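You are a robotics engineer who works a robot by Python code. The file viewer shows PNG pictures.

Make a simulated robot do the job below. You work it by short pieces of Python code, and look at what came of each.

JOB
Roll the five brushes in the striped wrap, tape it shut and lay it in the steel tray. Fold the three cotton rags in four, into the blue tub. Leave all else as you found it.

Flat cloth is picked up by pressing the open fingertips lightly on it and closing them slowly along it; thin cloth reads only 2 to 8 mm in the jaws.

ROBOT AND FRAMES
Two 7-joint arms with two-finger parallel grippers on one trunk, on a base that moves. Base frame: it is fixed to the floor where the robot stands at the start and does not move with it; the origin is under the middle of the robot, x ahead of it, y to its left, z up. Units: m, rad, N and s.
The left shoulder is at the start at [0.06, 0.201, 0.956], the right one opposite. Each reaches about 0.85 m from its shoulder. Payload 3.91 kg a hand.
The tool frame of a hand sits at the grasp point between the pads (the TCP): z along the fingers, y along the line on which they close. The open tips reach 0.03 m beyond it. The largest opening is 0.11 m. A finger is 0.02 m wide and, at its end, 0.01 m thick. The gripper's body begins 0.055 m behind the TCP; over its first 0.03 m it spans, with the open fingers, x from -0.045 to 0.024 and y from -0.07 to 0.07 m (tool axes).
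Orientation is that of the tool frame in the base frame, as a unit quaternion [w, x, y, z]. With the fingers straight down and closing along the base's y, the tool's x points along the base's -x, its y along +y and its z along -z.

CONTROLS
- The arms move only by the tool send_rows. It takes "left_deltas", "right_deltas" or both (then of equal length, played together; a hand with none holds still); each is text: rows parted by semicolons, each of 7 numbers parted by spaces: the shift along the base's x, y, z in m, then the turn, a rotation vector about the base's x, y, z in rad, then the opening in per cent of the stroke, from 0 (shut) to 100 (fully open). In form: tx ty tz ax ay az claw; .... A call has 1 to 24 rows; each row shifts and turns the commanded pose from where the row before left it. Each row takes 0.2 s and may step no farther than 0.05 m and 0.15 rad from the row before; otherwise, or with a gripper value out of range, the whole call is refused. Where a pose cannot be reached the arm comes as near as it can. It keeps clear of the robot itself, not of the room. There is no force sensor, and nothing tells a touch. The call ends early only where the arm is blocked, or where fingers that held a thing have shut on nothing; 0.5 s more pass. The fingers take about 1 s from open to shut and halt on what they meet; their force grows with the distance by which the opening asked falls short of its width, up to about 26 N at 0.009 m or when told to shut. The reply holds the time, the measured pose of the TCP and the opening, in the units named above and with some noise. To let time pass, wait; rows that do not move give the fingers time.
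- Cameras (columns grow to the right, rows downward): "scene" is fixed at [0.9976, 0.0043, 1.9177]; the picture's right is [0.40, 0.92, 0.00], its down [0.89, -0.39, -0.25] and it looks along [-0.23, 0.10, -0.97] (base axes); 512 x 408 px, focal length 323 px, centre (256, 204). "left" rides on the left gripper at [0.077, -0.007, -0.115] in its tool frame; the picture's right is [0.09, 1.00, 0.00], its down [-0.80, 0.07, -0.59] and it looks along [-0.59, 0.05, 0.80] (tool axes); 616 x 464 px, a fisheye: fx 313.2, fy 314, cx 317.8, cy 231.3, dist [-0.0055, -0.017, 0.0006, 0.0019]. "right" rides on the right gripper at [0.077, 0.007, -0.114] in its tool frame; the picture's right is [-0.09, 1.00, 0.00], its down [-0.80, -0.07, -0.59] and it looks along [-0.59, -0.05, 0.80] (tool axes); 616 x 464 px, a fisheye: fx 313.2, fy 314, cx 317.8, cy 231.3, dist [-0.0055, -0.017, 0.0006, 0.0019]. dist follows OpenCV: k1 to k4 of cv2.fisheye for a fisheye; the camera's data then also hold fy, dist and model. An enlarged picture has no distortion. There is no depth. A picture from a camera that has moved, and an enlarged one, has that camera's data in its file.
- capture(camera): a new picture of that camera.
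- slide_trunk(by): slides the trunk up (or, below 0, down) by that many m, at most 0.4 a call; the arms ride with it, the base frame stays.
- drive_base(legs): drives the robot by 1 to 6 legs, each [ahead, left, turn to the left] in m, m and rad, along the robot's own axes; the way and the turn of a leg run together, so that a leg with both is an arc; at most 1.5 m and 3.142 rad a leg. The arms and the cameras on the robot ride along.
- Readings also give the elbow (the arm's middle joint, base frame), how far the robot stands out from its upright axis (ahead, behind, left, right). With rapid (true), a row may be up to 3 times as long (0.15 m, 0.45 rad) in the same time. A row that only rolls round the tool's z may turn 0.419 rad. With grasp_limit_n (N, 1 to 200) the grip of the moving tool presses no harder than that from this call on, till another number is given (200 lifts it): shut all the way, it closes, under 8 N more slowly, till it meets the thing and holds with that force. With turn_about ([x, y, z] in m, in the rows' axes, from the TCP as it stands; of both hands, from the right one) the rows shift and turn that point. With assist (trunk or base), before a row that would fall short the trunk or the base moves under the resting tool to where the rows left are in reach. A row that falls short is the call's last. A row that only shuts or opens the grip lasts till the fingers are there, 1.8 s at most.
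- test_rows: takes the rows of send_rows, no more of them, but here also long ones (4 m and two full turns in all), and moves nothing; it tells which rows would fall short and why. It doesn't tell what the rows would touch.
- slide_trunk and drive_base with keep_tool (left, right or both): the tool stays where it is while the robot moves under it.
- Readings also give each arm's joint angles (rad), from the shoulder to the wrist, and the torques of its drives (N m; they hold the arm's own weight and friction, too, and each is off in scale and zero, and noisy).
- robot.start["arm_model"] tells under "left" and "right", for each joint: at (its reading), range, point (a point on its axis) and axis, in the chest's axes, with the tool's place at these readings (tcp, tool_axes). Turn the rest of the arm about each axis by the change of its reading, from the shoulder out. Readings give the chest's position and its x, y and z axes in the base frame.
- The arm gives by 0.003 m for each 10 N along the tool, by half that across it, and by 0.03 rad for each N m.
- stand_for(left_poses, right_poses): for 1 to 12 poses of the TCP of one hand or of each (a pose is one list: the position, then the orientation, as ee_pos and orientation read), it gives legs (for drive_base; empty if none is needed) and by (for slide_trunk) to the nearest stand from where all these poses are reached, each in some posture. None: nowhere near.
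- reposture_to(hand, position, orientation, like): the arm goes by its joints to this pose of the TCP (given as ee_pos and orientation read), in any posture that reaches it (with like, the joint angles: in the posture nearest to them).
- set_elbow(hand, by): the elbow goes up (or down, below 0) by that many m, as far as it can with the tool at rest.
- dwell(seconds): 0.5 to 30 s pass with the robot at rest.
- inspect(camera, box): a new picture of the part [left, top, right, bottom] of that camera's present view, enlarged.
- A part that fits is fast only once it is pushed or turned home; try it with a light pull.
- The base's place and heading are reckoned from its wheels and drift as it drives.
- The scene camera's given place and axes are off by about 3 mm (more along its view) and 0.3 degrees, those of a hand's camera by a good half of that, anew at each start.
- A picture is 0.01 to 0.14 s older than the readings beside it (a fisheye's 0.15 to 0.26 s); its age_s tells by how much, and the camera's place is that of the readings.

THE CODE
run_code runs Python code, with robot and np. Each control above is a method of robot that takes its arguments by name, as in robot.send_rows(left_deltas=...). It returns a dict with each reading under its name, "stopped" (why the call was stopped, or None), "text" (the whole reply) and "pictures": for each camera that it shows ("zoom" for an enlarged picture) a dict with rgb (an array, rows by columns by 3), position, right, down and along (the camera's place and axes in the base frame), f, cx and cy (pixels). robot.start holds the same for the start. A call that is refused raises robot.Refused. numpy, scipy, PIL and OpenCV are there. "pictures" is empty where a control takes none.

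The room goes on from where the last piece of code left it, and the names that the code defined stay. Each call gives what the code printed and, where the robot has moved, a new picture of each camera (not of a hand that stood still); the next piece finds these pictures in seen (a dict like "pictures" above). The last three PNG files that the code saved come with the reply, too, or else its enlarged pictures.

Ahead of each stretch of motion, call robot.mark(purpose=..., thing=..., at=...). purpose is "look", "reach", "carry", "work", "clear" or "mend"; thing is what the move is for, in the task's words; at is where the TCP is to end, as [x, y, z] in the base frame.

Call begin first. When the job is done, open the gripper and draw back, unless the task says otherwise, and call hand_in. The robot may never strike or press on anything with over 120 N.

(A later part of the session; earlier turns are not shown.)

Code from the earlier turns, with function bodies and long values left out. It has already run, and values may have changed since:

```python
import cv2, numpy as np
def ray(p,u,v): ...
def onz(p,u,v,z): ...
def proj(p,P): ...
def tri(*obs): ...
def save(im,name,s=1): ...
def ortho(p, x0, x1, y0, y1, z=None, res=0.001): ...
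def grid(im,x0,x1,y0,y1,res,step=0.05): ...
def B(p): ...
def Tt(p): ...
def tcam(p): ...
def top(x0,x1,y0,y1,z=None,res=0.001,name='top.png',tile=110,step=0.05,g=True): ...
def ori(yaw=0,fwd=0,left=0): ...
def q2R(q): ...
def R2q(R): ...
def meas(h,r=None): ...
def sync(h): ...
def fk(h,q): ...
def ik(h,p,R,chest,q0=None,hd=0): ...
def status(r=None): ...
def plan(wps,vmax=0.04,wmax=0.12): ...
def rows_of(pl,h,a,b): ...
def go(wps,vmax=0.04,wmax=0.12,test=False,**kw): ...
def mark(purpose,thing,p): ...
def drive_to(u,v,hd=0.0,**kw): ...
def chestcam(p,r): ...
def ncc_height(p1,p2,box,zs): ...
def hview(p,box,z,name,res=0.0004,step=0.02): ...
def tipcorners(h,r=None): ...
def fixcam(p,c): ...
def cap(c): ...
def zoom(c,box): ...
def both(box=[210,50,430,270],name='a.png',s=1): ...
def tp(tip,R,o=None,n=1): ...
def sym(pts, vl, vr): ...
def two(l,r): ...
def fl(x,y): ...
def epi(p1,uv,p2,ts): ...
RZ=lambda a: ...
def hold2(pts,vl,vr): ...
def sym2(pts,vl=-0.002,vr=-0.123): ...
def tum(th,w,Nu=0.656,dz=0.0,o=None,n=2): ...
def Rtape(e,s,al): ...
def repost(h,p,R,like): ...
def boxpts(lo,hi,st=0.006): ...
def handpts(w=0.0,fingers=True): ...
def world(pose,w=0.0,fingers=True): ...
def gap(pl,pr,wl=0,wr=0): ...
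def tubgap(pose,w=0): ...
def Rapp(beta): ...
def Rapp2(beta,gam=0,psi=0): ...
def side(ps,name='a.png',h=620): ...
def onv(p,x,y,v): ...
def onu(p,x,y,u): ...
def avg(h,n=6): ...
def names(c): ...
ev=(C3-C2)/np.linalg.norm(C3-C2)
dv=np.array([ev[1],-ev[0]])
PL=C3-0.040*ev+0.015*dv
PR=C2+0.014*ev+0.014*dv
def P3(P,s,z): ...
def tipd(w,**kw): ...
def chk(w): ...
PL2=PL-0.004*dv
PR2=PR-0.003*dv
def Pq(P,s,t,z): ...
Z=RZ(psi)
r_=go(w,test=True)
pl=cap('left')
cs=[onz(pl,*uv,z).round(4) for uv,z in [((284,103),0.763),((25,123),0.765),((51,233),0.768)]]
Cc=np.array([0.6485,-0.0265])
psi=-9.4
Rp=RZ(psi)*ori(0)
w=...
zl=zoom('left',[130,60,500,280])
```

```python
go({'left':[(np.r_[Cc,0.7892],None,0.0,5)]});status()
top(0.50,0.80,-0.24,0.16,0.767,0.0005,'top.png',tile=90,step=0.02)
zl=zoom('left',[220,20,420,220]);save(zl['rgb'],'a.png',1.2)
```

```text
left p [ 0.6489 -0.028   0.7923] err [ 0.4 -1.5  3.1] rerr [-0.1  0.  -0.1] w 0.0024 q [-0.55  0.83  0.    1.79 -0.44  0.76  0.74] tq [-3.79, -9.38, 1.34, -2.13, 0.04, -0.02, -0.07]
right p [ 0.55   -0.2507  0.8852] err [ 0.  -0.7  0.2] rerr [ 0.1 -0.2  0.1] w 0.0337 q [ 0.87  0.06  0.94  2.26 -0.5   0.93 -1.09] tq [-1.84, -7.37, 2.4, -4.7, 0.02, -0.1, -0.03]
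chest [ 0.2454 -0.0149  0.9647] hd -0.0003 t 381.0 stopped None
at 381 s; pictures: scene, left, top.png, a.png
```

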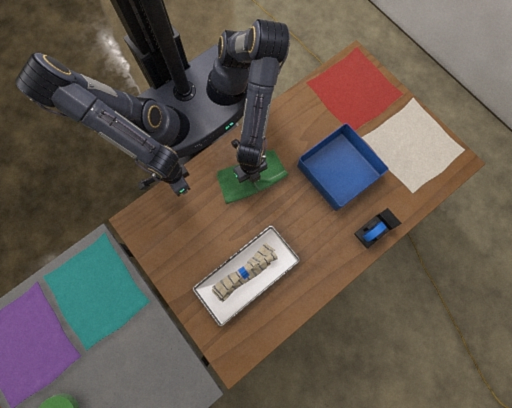

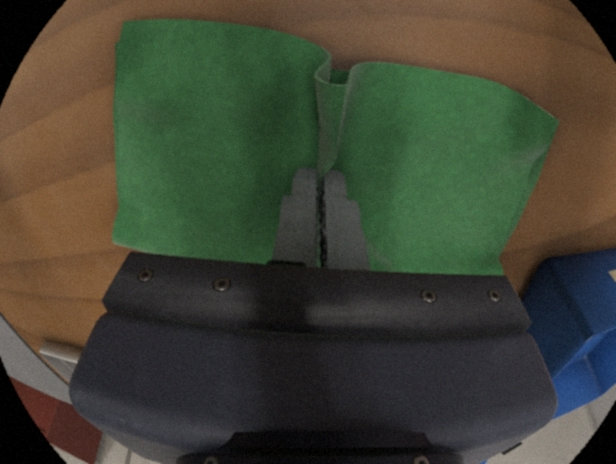

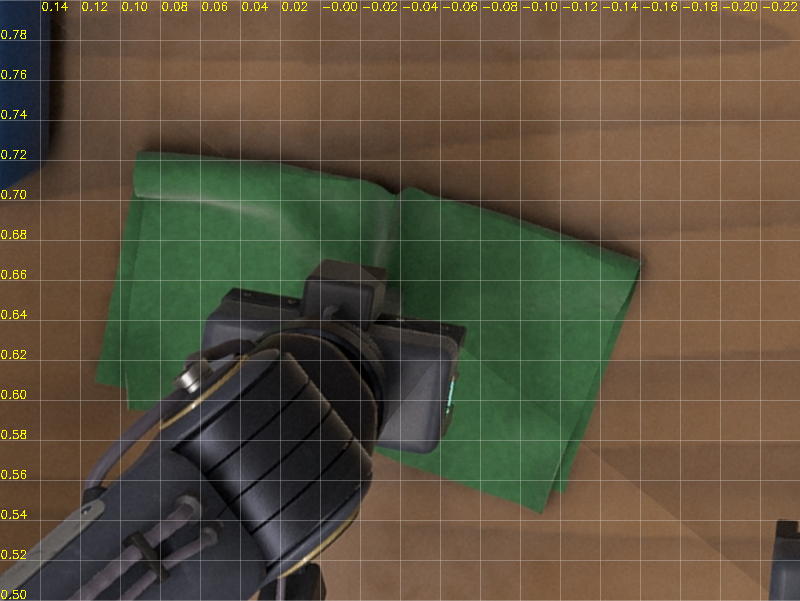

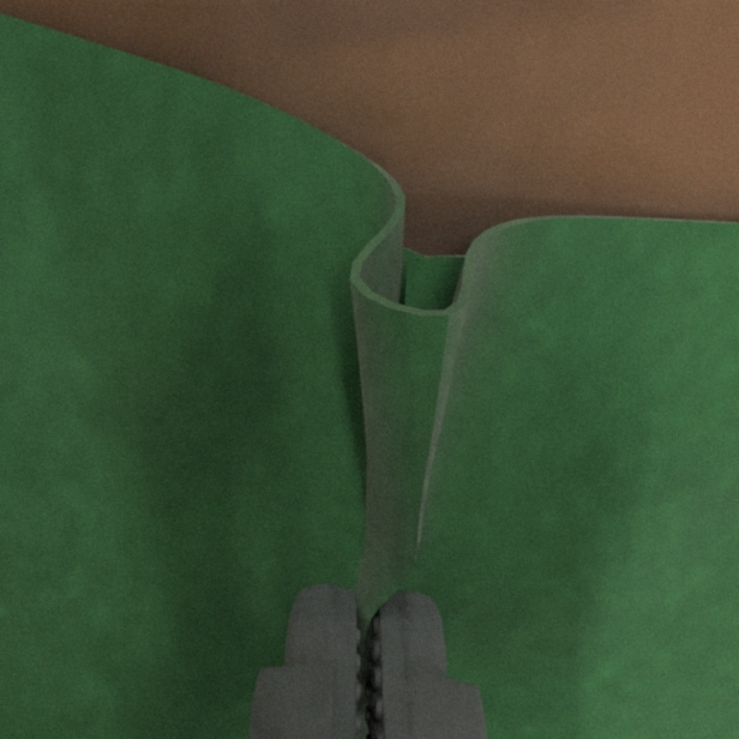

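```python
mark('work','green rag: second fold',np.r_[Cc,0.825])
go({'left':[(np.r_[Cc,0.825],None,None,4)]});status()
top(0.50,0.80,-0.24,0.16,0.767,0.0005,'top.png',tile=90,step=0.02)
zl=zoom('left',[190,0,450,220]);zr=zoom('right',[170,170,370,280]);side([zl,zr])
```

```text
left p [ 0.6488 -0.0273  0.825 ] err [ 0.3 -0.8  0. ] rerr [-0.1  0.1 -0.1] w 0.0024 q [-0.56  0.76  0.02  1.78 -0.41  0.84  0.72] tq [-4.92, -10.71, 1.88, -3.89, -0.01, -0.12, 0.04]
right p [ 0.55   -0.2506  0.8852] err [ 0.  -0.6  0.2] rerr [ 0.1 -0.2  0.1] w 0.0337 q [ 0.87  0.06  0.94  2.26 -0.5   0.93 -1.09] tq [-1.85, -7.02, 2.34, -4.84, 0.0, -0.06, -0.05]
chest [ 0.2455 -0.0149  0.9647] hd -0.0003 t 382.5 stopped None
at 382 s; pictures: scene, left, top.png, a.png
```

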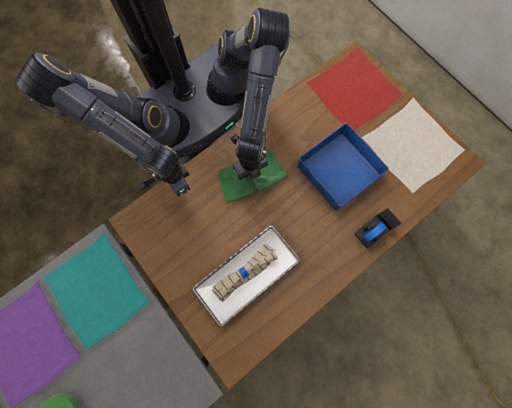

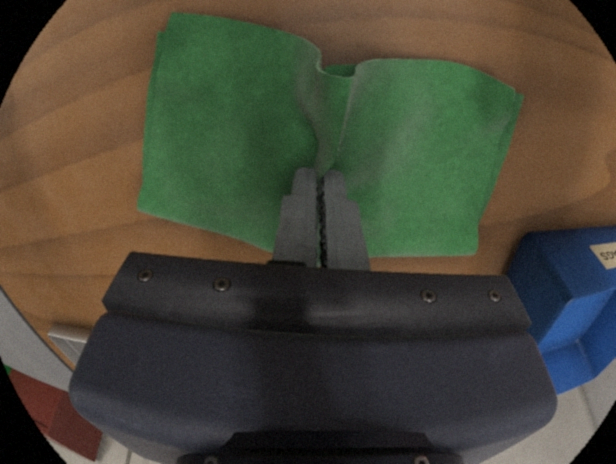

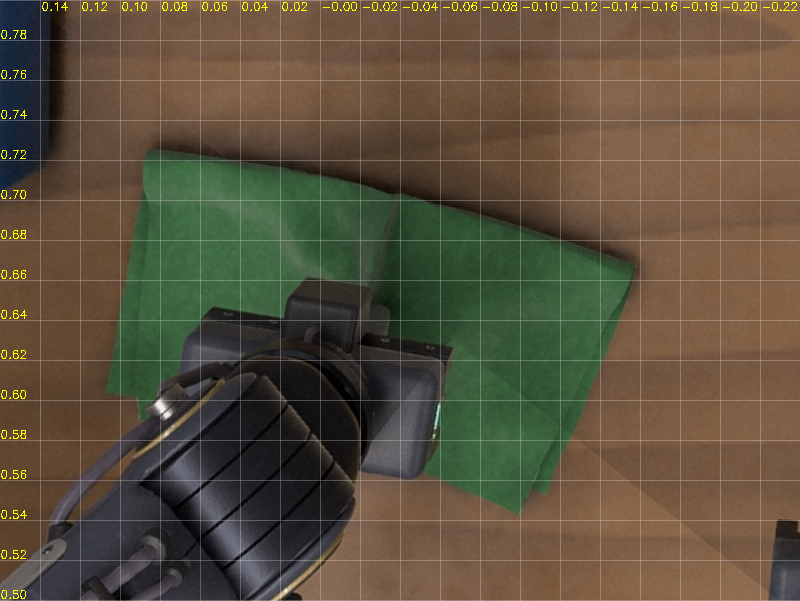

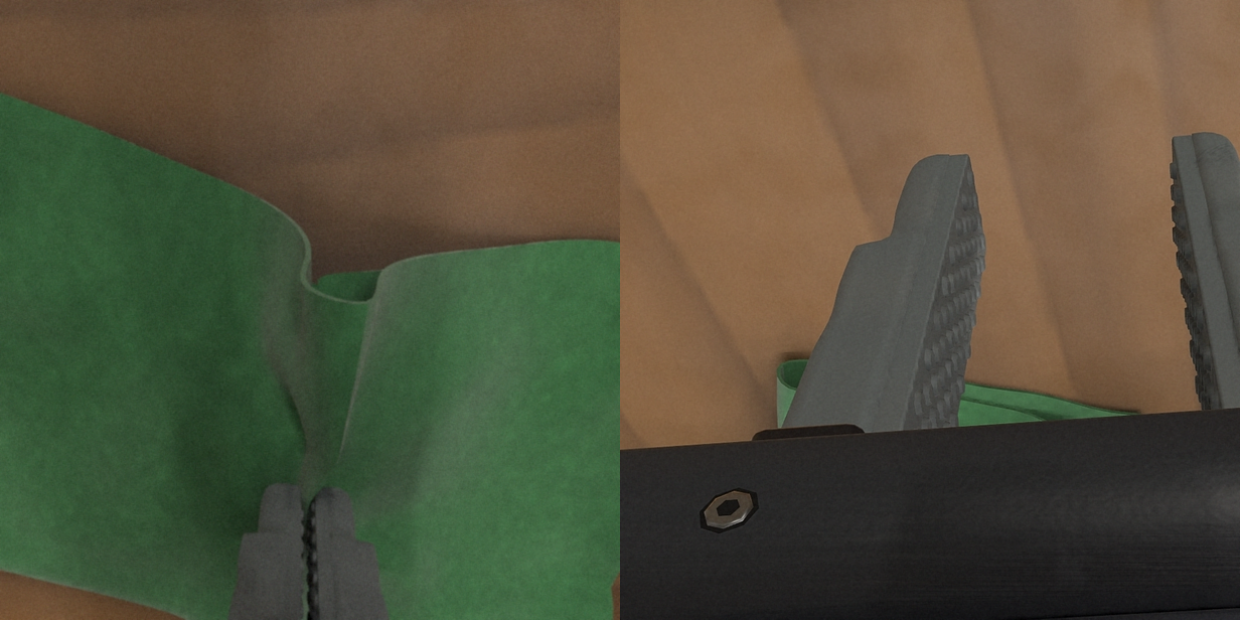

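```python
go({'left':[(np.r_[Cc,0.875],None,None,5)]});status()
top(0.50,0.80,-0.24,0.16,0.767,0.0005,'top.png',tile=90,step=0.02)
zl=zoom('left',[190,0,450,220]);zr=zoom('right',[170,170,420,280]);side([zl,zr])
```

```text
left p [ 0.6489 -0.0272  0.8754] err [ 0.4 -0.7  0.4] rerr [-0.1  0.1 -0.1] w 0.002 q [-0.58  0.66  0.04  1.74 -0.38  0.98  0.7 ] tq [-5.15, -10.26, 2.27, -4.66, 0.0, -0.06, -0.01]
right p [ 0.55   -0.2506  0.8852] err [ 0.  -0.6  0.2] rerr [ 0.1 -0.2  0.1] w 0.0337 q [ 0.87  0.06  0.94  2.26 -0.5   0.93 -1.09] tq [-1.88, -7.07, 2.29, -4.78, 0.03, -0.07, -0.03]
chest [ 0.2455 -0.0149  0.9647] hd -0.0003 t 383.8 stopped None
at 384 s; pictures: scene, left, top.png, a.png
```

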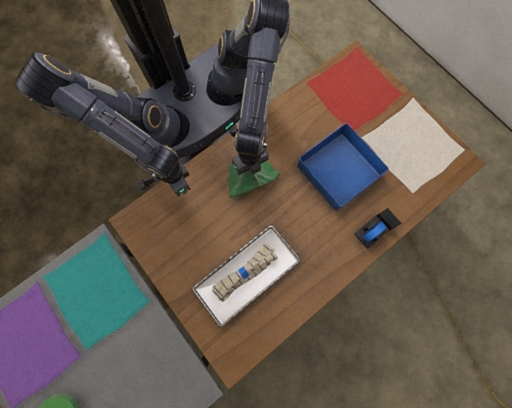

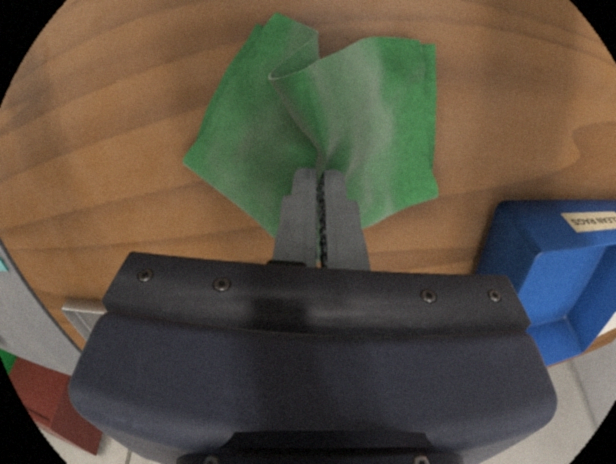

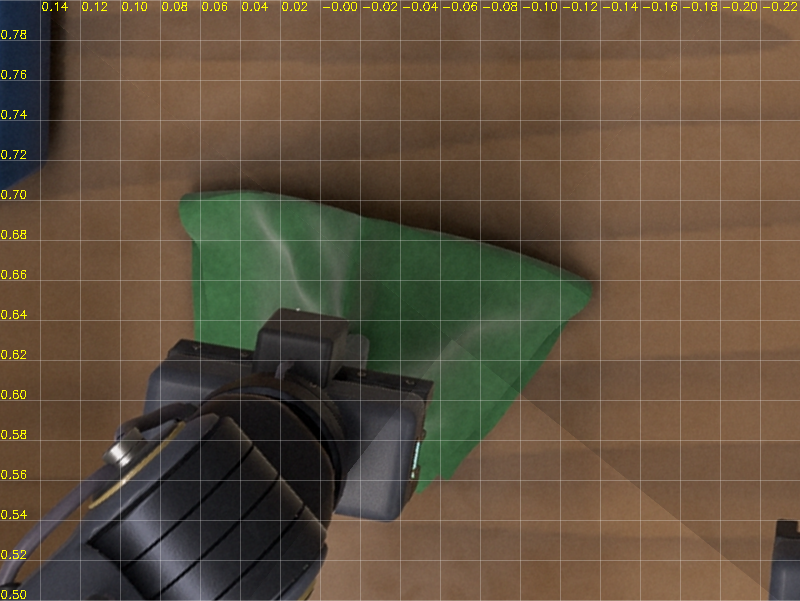

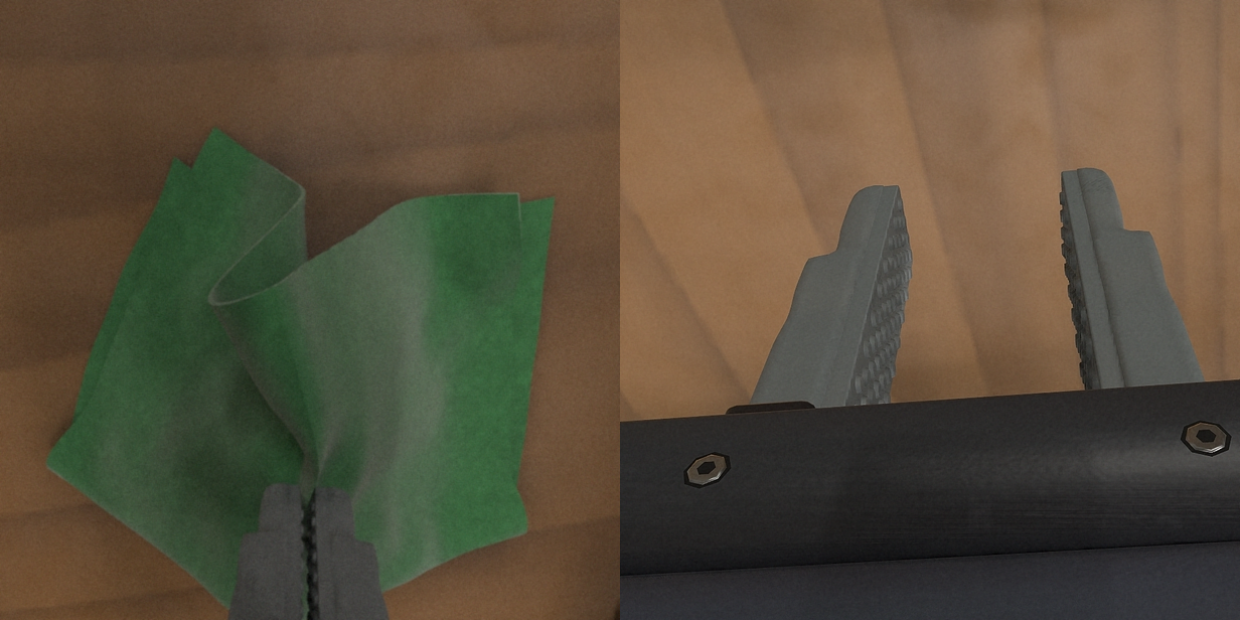

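```python
mark('mend','green rag: lay it flat again',np.r_[Cc,0.79])
go({'left':[(np.r_[Cc,0.825],None,None,5),(np.r_[Cc,0.797],None,None,3),(np.r_[Cc,0.7892],None,None,2)]})
try: go({'left':[(np.r_[Cc,0.7892],Rp,0.02,2),(np.r_[Cc,0.7892],Rp,0.044,2),(None,None,None,1)]})
except RuntimeError: sync('left')
status()
top(0.50,0.80,-0.24,0.16,0.767,0.0005,'top.png',tile=90,step=0.02)
```

```text
left p [ 0.6493 -0.0276  0.7928] err [ 0.8 -1.1  3.6] rerr [ 0.2 -0.  -0.3] w 0.0422 q [-0.56  0.83 -0.01  1.79 -0.43  0.76  0.74] tq [-4.03, -8.08, 1.09, -1.86, 0.02, -0.18, 0.02]
right p [ 0.55   -0.2506  0.8852] err [ 0.  -0.6  0.2] rerr [-0.  -0.2  0.1] w 0.0337 q [ 0.87  0.06  0.94  2.26 -0.5   0.93 -1.09] tq [-1.85, -7.13, 2.22, -4.83, 0.01, -0.06, -0.07]
chest [ 0.2452 -0.0148  0.9647] hd -0.0003 t 387.9 stopped None
at 388 s; pictures: scene, left, top.png
```

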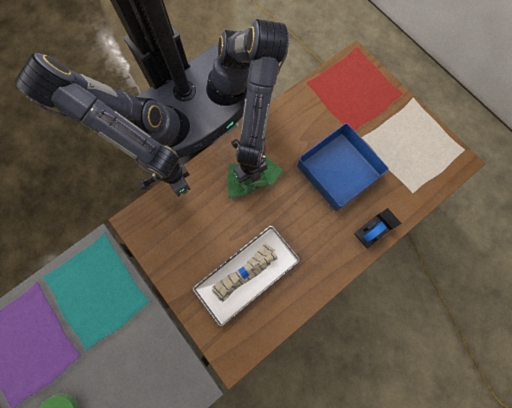

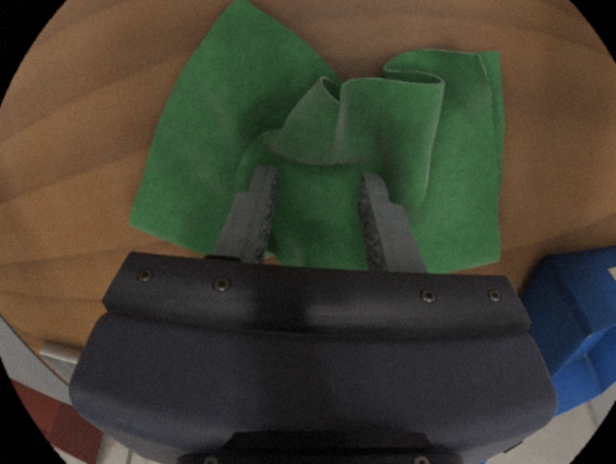

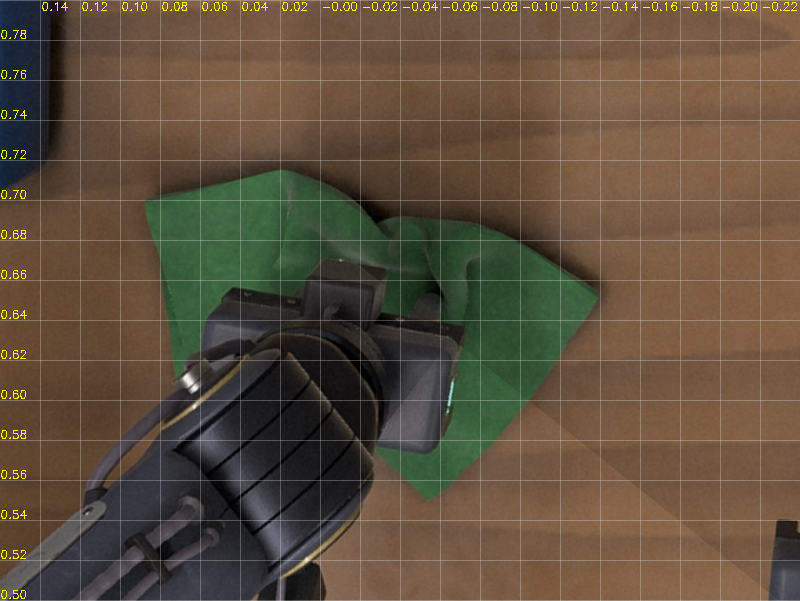

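```python
w=two([(np.r_[Cc,0.83],Rp,0.05,2),((0.648,0.03,0.85),ori(-40),0.07),((0.648,0.075,0.845),ori(-82),0.085)],
      [((0.56,-0.22,0.88),ori(78),0.05,2),((0.58,-0.16,0.865),ori(65),0.07),((0.598,-0.10,0.845),ori(51),0.085)])
print([gap(a,b_,a[2],b_[2]) for a,b_ in zip(w['left'],w['right'])],tubgap(w['left'][-1],0.085))
r_=go(w,test=True);assert 'every row' in r_['text']
mark('mend','green rag: its two ends',w['left'][-1][0])
go(w);status()
pl=cap('left');pr=cap('right');zl,zr=both([130,20,490,280],'a.png')
top(0.50,0.80,-0.24,0.16,0.767,0.0005,'top.png',tile=90,step=0.02)
```

```text
[0.0872, 0.0713, 0.0511] None
14 rows: every row is in reach
left p [0.6487 0.0746 0.8453] err [ 0.7 -0.4  0.3] rerr [ 0.2 -0.  -0.4] w 0.0847 q [-0.14  0.57  0.3   1.93 -0.62  0.92 -0.58] tq [-5.16, -9.71, 3.15, -3.91, 0.04, -0.04, 0.05]
right p [ 0.5977 -0.1     0.8448] err [-0.3 -0.  -0.2] rerr [-0.1  0.2  0.3] w 0.0847 q [ 0.16  0.59  0.75  2.09 -0.85  1.01  0.26] tq [-3.55, -11.51, 4.13, -3.72, 0.03, -0.14, -0.12]
chest [ 0.246  -0.0143  0.9647] hd -0.0003 t 391.2 stopped None
at 391 s; pictures: scene, right, left, a.png, top.png
```

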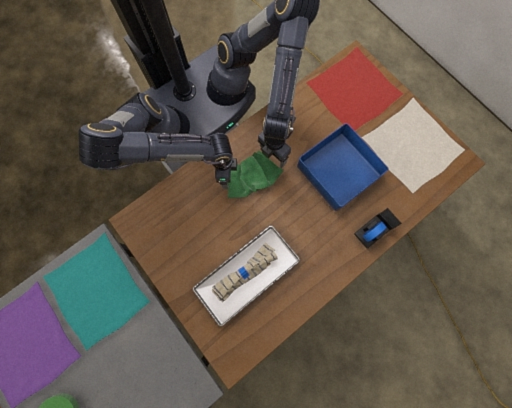

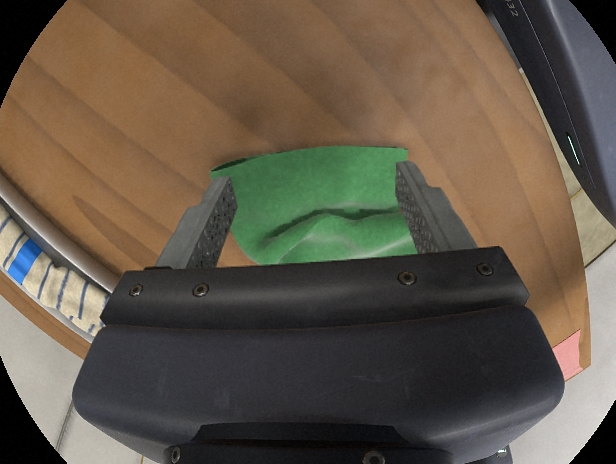

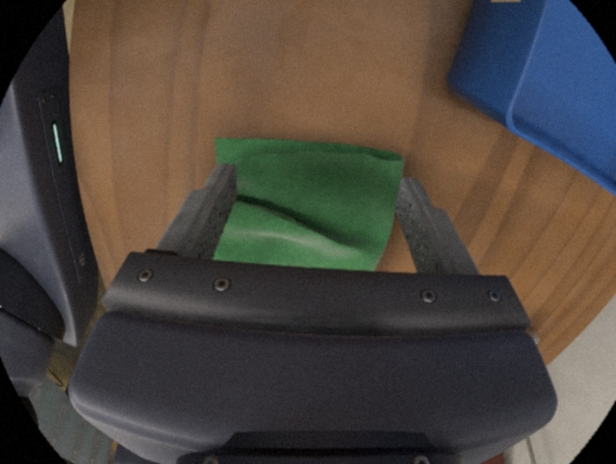

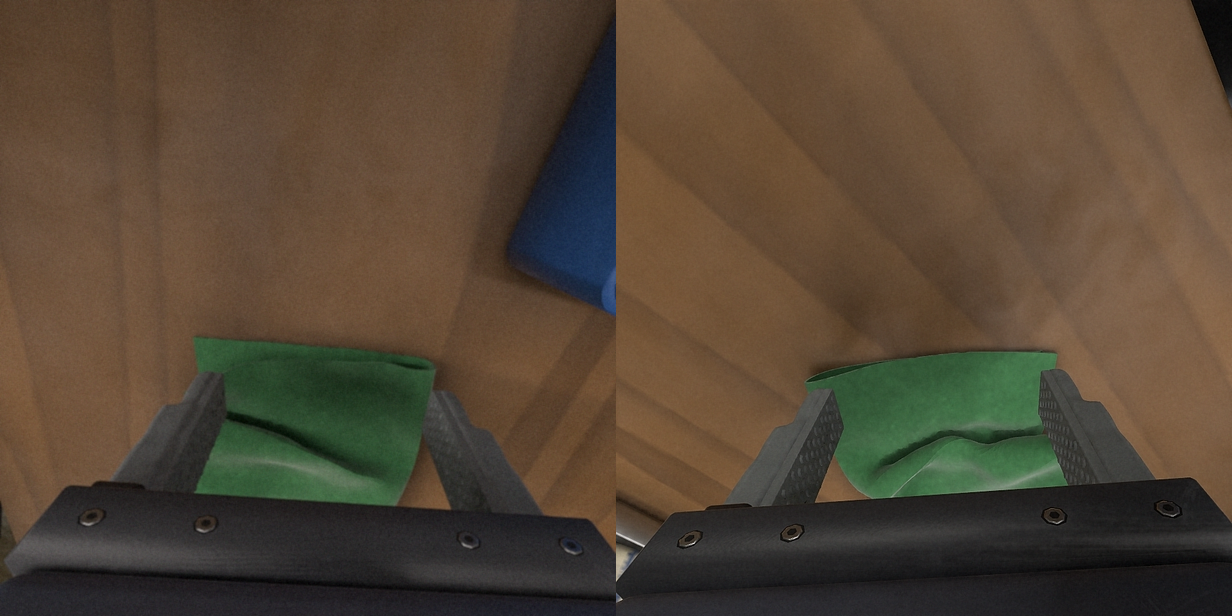

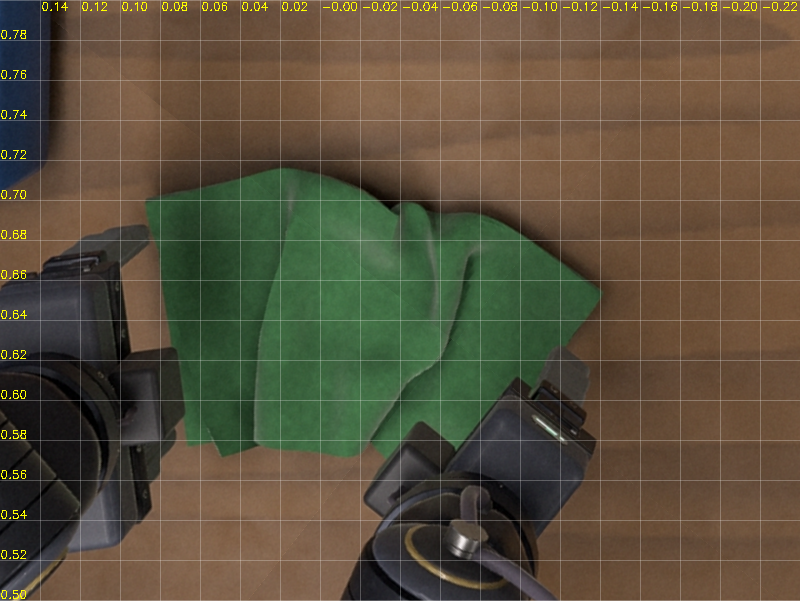

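```python
Lo=onz(zl,194,337,0.763)[:2];Lf=onz(zl,436,368,0.767)[:2];Ro=onz(zr,1056-616,352,0.763)[:2];Rf=onz(zr,806-616,382,0.767)[:2]
print(Lo,Lf,Ro,Rf,np.linalg.norm(Lf-Lo),np.linalg.norm(Rf-Ro))
def endpose(o,f,sgn,ins=0.013):
    d_=(f-o)/np.linalg.norm(f-o);e_=np.array([-d_[1],d_[0]]);return (o+f)/2-sgn*ins*e_-0.003*d_,np.degrees(np.arctan2(d_[1],d_[0]))
cL,aL=endpose(Lo,Lf,1,0.014);cR,aR=endpose(Ro,Rf,-1,0.012);print(cL,aL,cR,aR)
psi=-40.;dv=np.array([np.cos(np.radians(psi)),np.sin(np.radians(psi))]);ev=np.array([-dv[1],dv[0]]);Cc=np.array([0.645,-0.075])
fL=Cc+0.1265*ev;fR=Cc-0.1265*ev
zp=0.7893
w=two([(np.r_[cL,0.80],ori(-90+aL),0.085,3),(np.r_[cL,zp],None,None,2),(None,None,None,1),(np.r_[(cL+fL)/2+[-0.003,0.008],zp],ori(-90+(aL+psi)/2),None,5),(np.r_[fL,zp],ori(-90+psi),None,6)],
      [(np.r_[cR,0.80],ori(90+aR),0.085,3),(np.r_[cR,zp],None,None,2),(None,None,None,1),(np.r_[(cR+fR)/2,zp],ori(90+(aR+psi)/2),None,5),(np.r_[fR,zp],ori(90+psi),None,6)])
pp=plan(w)
for s_ in (-0.0475,0.0475):
    a=pp['left'][0]+pp['left'][1].apply([0,s_,0]);b_=pp['right'][0]+pp['right'][1].apply([0,-s_,0]);print(np.linalg.norm(a-b_,axis=1).round(3))
print([tubgap((p_,R_),0.085) for p_,R_ in zip(pp['left'][0],pp['left'][1])],[gap((a,Ra),(b_,Rb),0.085,0.085) for a,Ra,b_,Rb in list(zip(*pp['left'][:2],*pp['right'][:2]))[::3]])
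r_=go(w,test=True)
```

```text
[0.5782 0.0698] [0.7074 0.083 ] [ 0.5502 -0.0584] [ 0.659  -0.1414] 0.12989520094086146 0.13691746021151022
[0.6413 0.0622] 5.824106005873461 [ 0.6095 -0.0885] -37.32051371337951
[0.144 0.138 0.125 0.119 0.119 0.119 0.119 0.126 0.138 0.154 0.171 0.186 0.199 0.212 0.226 0.238 0.248 0.253]
[0.22  0.212 0.197 0.189 0.189 0.189 0.189 0.189 0.194 0.203 0.213 0.221 0.228 0.236 0.244 0.25  0.253 0.253]
[None, None, None, None, None, None, None, None, None, None, 0.044, 0.044, 0.044, 0.044, 0.044, None, None, None] [0.0511, 0.0234, 0.0234, 0.0475, 0.0818, 0.1127]
17 rows: every row is in reach
at 391 s; pictures: scene
```

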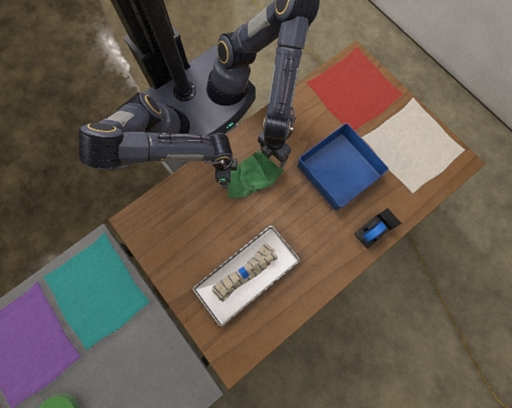

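```python
mark('mend','green rag: draw it straight',w['left'][-1][0])
go(w);status()
top(0.46,0.84,-0.28,0.14,0.765,0.0005,'top.png',tile=90,step=0.02)
zl,zr=both([130,70,490,280],'a.png')
```

```text
left p [0.7259 0.0208 0.7925] err [-0.4 -1.1  3.2] rerr [0.  0.  0.1] w 0.0847 q [-0.09  0.92  0.42  1.6  -0.81  1.   -1.32] tq [-4.1, -10.09, 2.12, -2.38, -0.33, -0.31, -0.13]
right p [ 0.564  -0.1711  0.7926] err [0.3 0.9 3.3] rerr [ 0.4 -0.4  0.4] w 0.0847 q [ 0.35  0.53  0.63  2.31 -1.02  0.78  0.24] tq [-1.95, -8.9, 1.21, -0.64, 0.24, 0.83, -0.03]
chest [ 0.2453 -0.0143  0.9654] hd -0.0003 t 395.0 stopped None
at 395 s; pictures: scene, right, left, top.png, a.png
```

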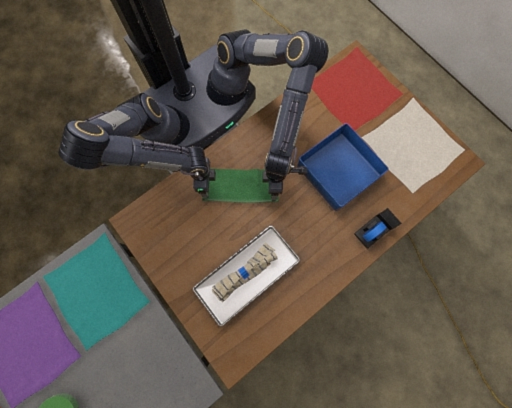

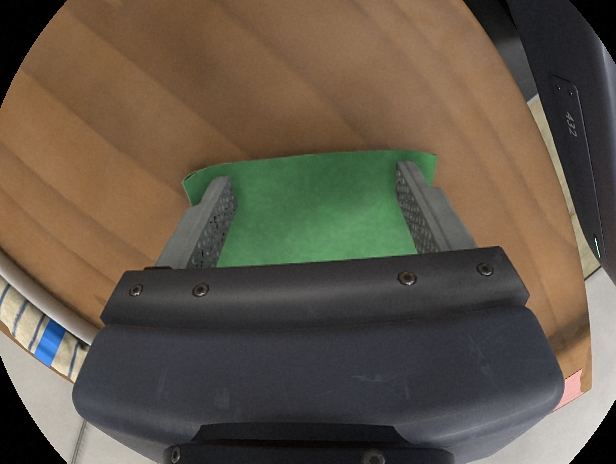

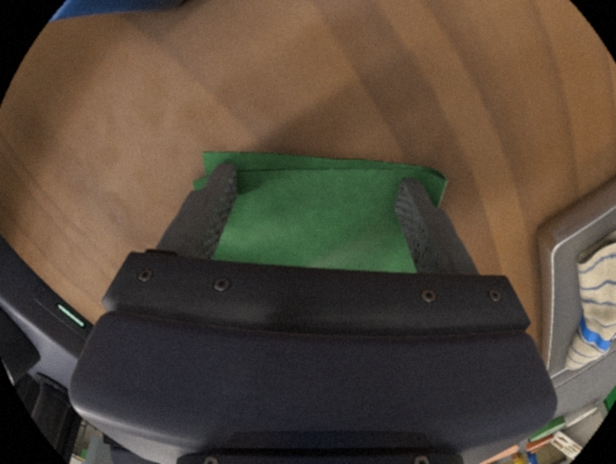

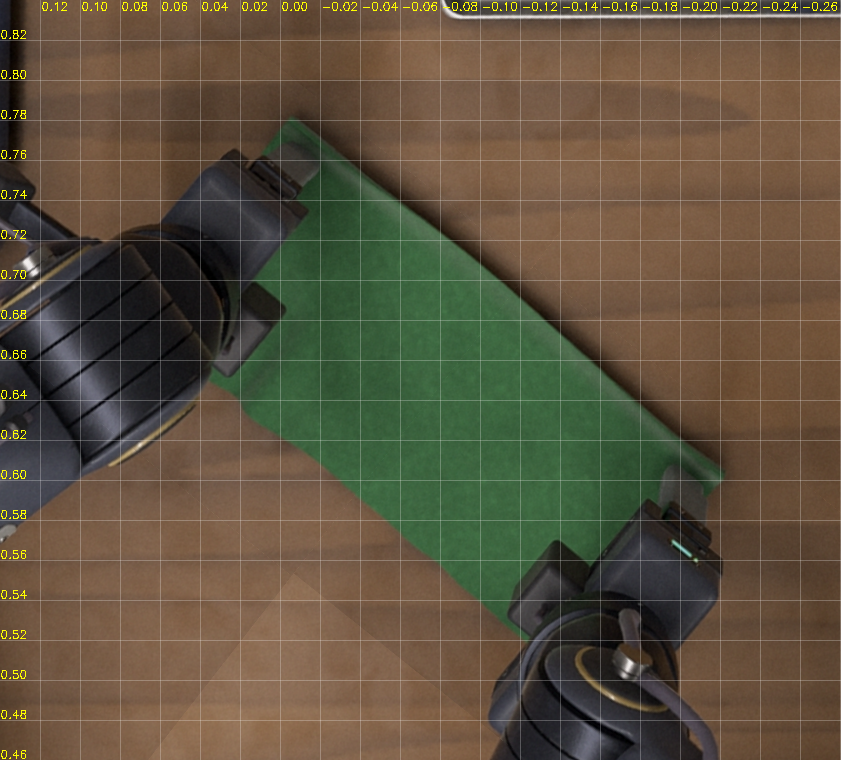

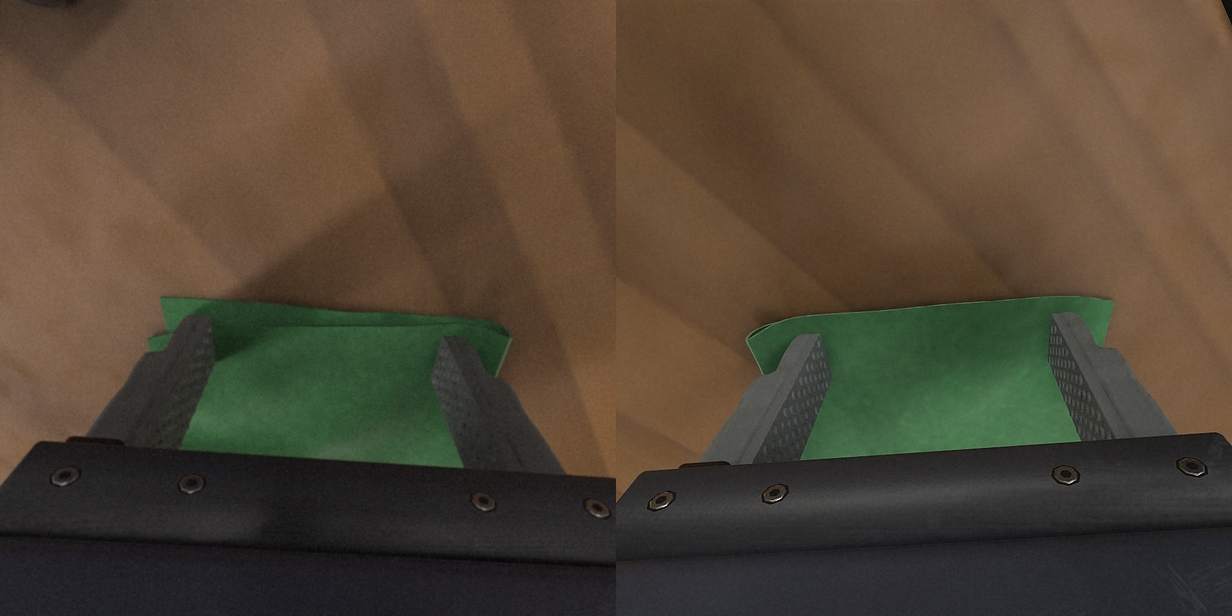

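```python
def dirs(psi): 
    d_=np.array([np.cos(np.radians(psi)),np.sin(np.radians(psi))]);return d_,np.array([-d_[1],d_[0]])
def pair(c,z,rot,half,lean=5,fwd=0,o=None,n=1):
    """both hands side by side; rot: turn of the pair from the standard (left hand on +v); z: fingertip height"""
    e_=dirs(rot)[1];Z_=RZ(rot)
    return tp(np.r_[c+half*e_,z],Z_*ori(-90,fwd,-lean),o,n),tp(np.r_[c-half*e_,z],Z_*ori(90,fwd,lean),o,n)
def pw(ps): return {'left':[p_[0] for p_ in ps],'right':[p_[1] for p_ in ps]}
def mingap(w,**kw):
    pp=plan(w,**kw);return min(gap((a,Ra),(b_,Rb),oa,ob) for a,Ra,oa,b_,Rb,ob in zip(*pp['left'],*pp['right']))
Cm=np.array([0.6435,-0.074])
w=pw([pair(Cc,0.785,-40,0.1265,0,o=0.085,n=2),pair(Cm,0.815,5,0.095,2,o=0.06),pair(Cm,0.805,50,0.0475,5,o=0.04)])
print(mingap(w));chk(w)
r_=go(w,test=True);assert 'every row' in r_['text']
mark('reach','green rag: middle line',w['left'][-1][0])
go(w);status()
top(0.46,0.84,-0.28,0.14,0.765,0.0005,'top.png',tile=90,step=0.02)
pl=cap('left');pr=cap('right')
```

```text
0.0061
left [-0.6   0.68  0.09  1.94 -0.5   0.73  0.38] 0.0
right [ 0.35  0.88  0.93  1.78 -0.98  1.23 -1.42] 0.0
16 rows: every row is in reach
left p [ 0.6054 -0.0422  0.8344] err [ 0.3 -0.4 -0.5] rerr [ 0.1 -0.1 -0. ] w 0.0398 q [-0.58  0.67  0.12  1.95 -0.54  0.74  0.41] tq [-4.1, -9.9, 2.47, -3.87, 0.04, -0.1, -0.06]
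right p [ 0.6815 -0.1066  0.8345] err [-0.4 -0.4 -0.4] rerr [ 0.  -0.1  0.3] w 0.0405 q [ 0.36  0.88  0.95  1.78 -0.98  1.24 -1.42] tq [-4.46, -14.91, 5.98, -2.94, 0.08, -0.17, 0.0]
chest [ 0.246  -0.0147  0.9641] hd -0.0003 t 398.6 stopped None
at 399 s; pictures: scene, right, left, top.png
```

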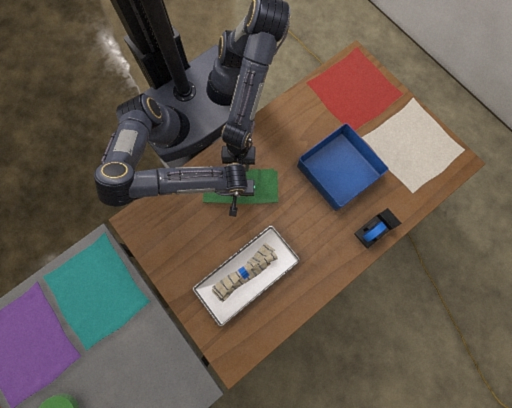

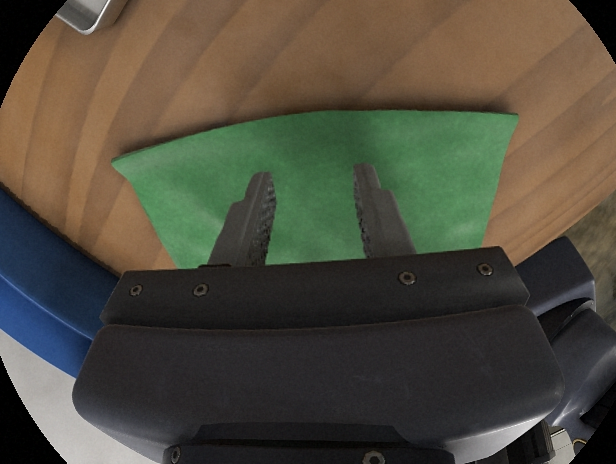

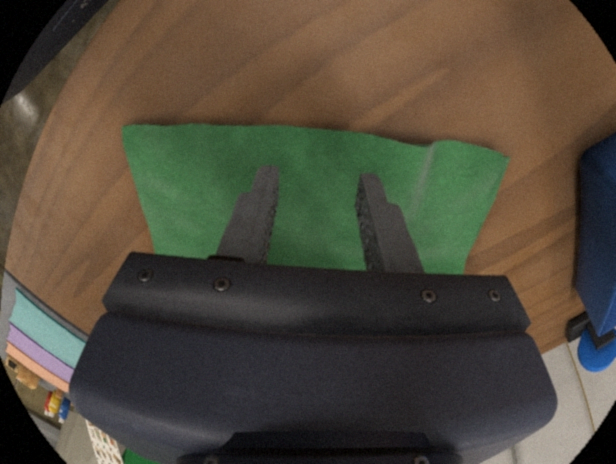

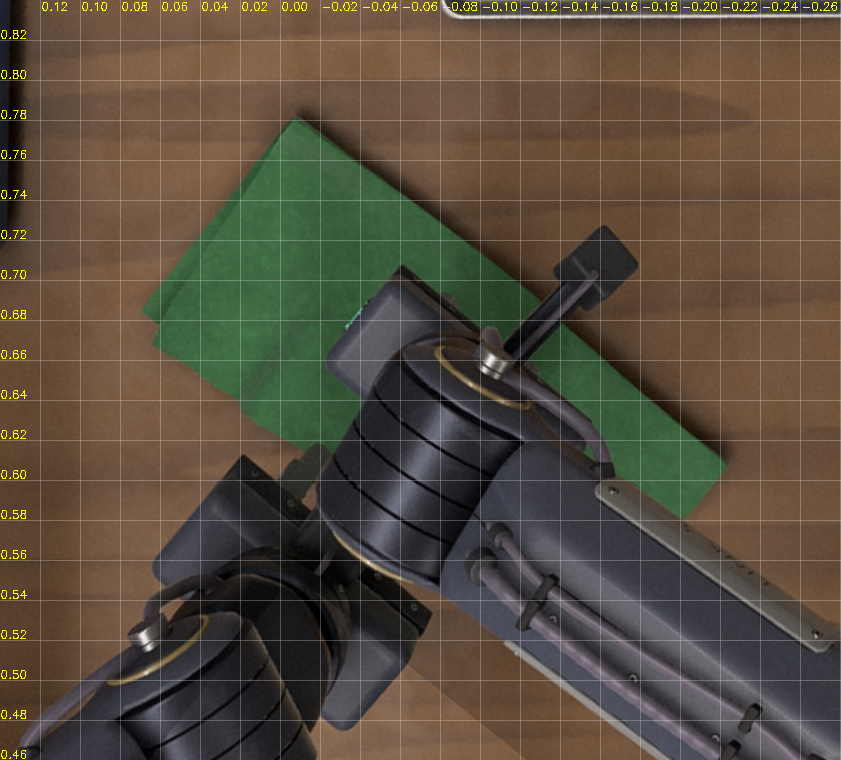

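```python
dv,ev=dirs(-40)
K=dict(oR=onz(pl,123,126,0.764),oL=onz(pl,508,157,0.764),om=onz(pl,315,129,0.764),fL=onz(pr,112,160,0.768),fR=onz(pr,518,115,0.768),fm=onz(pr,312,112,0.768))
for n_,P_ in K.items(): print(n_,P_.round(4),'d %.4f e %.4f'%((P_[:2]-Cm)@dv,(P_[:2]-Cm)@ev))
for n_,P_ in dict(bL=(0.684,0.069),tL=(0.668,0.064),fL=(0.782,-0.007),fR=(0.607,-0.223)).items(): print(n_,'d %.4f e %.4f'%((np.array(P_)+[.002,0]-Cm)@dv,(np.array(P_)+[.002,0]-Cm)@ev))
```

```text
oR [ 0.508  -0.1376  0.764 ] d -0.0629 e -0.1358
oL [0.6824 0.0688 0.764 ] d -0.0620 e 0.1344
om [ 0.5938 -0.0375  0.764 ] d -0.0615 e -0.0039
fL [ 0.7854 -0.0047  0.768 ] d 0.0641 e 0.1443
fR [ 0.6114 -0.2261  0.768 ] d 0.0732 e -0.1371
fm [ 0.6997 -0.1231  0.768 ] d 0.0746 e -0.0015
bL d -0.0594 e 0.1369
tL d -0.0684 e 0.1227
fL d 0.0646 e 0.1416
fR d 0.0693 e -0.1363
at 399 s; pictures: none, as the robot has not moved
```

```python
Cp=Cm+0.0045*dv+0.001*ev
w=pw([pair(Cp,0.775,50.5,0.0485,5,o=0.04,n=2),pair(Cp,0.7592,50.5,0.0485,5,o=0.04,n=2),pair(Cp,0.7592,50.5,0.0485,5,o=0.04,n=1),pair(Cp,0.7594,50.5,0.0485,5,o=0.0,n=5)])
mark('work','green rag: second fold',w['left'][-1][0])
go(w,grasp_limit_n=20);status()
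top(0.46,0.84,-0.28,0.14,0.765,0.0005,'top.png',tile=90,step=0.02)
zl,zr=both([220,70,420,270],'a.png')
```

```text
left p [ 0.6085 -0.0454  0.7932] err [ 0.3 -1.8  3.9] rerr [-0.2 -0.1  0.1] w 0.0024 q [-0.57  0.78  0.09  1.96 -0.61  0.62  0.48] tq [-2.44, -7.67, 0.08, -1.62, -0.09, 0.13, -0.14]
right p [ 0.6869 -0.1089  0.7926] err [-0.2 -0.3  3.3] rerr [ 0.  -0.2  0.1] w 0.002 q [ 0.37  0.96  0.89  1.79 -1.08  1.18 -1.41] tq [-4.12, -12.41, 4.0, -2.03, 0.09, -0.08, -0.06]
chest [ 0.2454 -0.0148  0.9657] hd -0.0003 t 402.4 stopped None
at 402 s; pictures: scene, right, left, top.png, a.png
```

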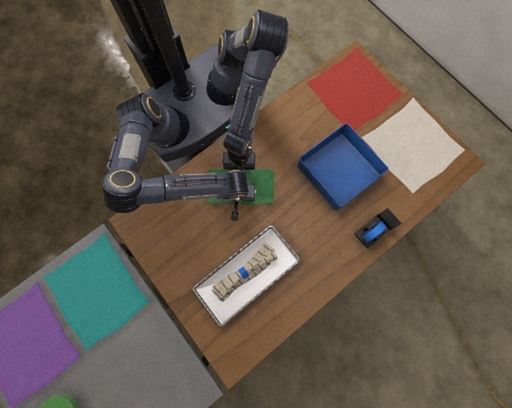

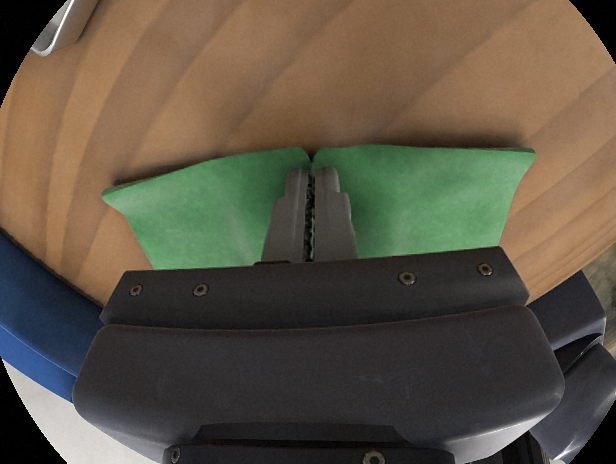

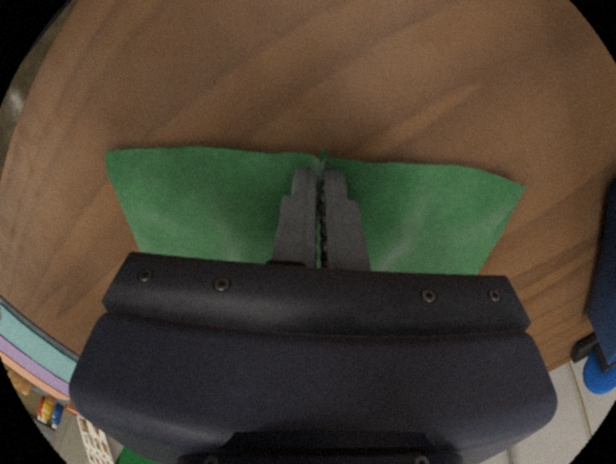

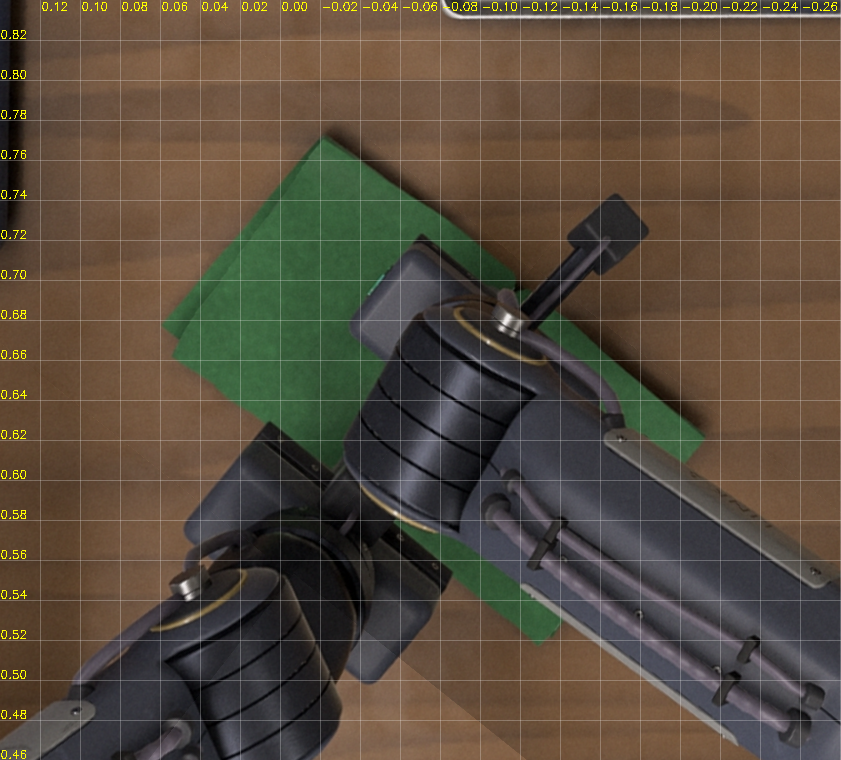

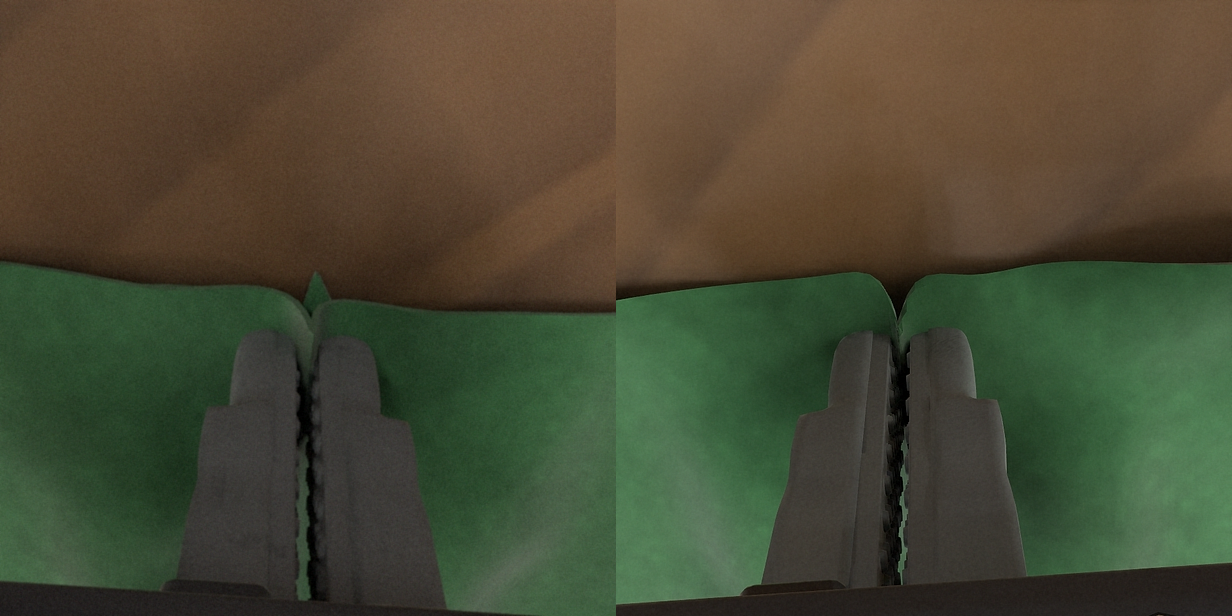

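```python
w=pw([pair(Cp,0.78,50.5,0.0485,5,n=3),pair(Cp,0.825,50.5,0.0485,5,n=4)])
go(w);status()
top(0.46,0.84,-0.28,0.14,0.765,0.0005,'top.png',tile=90,step=0.02)
zl,zr=both([170,30,470,280],'a.png')
```

```text
left p [ 0.6085 -0.0444  0.855 ] err [ 0.4 -0.8  0.1] rerr [ 0.1 -0.1  0.2] w 0.0024 q [-0.56  0.64  0.16  1.92 -0.52  0.81  0.41] tq [-4.27, -9.4, 2.43, -4.03, -0.06, -0.11, -0.03]
right p [ 0.6867 -0.1093  0.8545] err [-0.4 -0.6 -0.4] rerr [ 0.1 -0.1  0.1] w 0.002 q [ 0.37  0.86  0.99  1.75 -0.96  1.3  -1.45] tq [-5.01, -14.1, 5.74, -3.35, 0.0, -0.16, -0.01]
chest [ 0.246  -0.0147  0.9643] hd -0.0003 t 404.8 stopped None
at 405 s; pictures: scene, right, left, top.png, a.png
```

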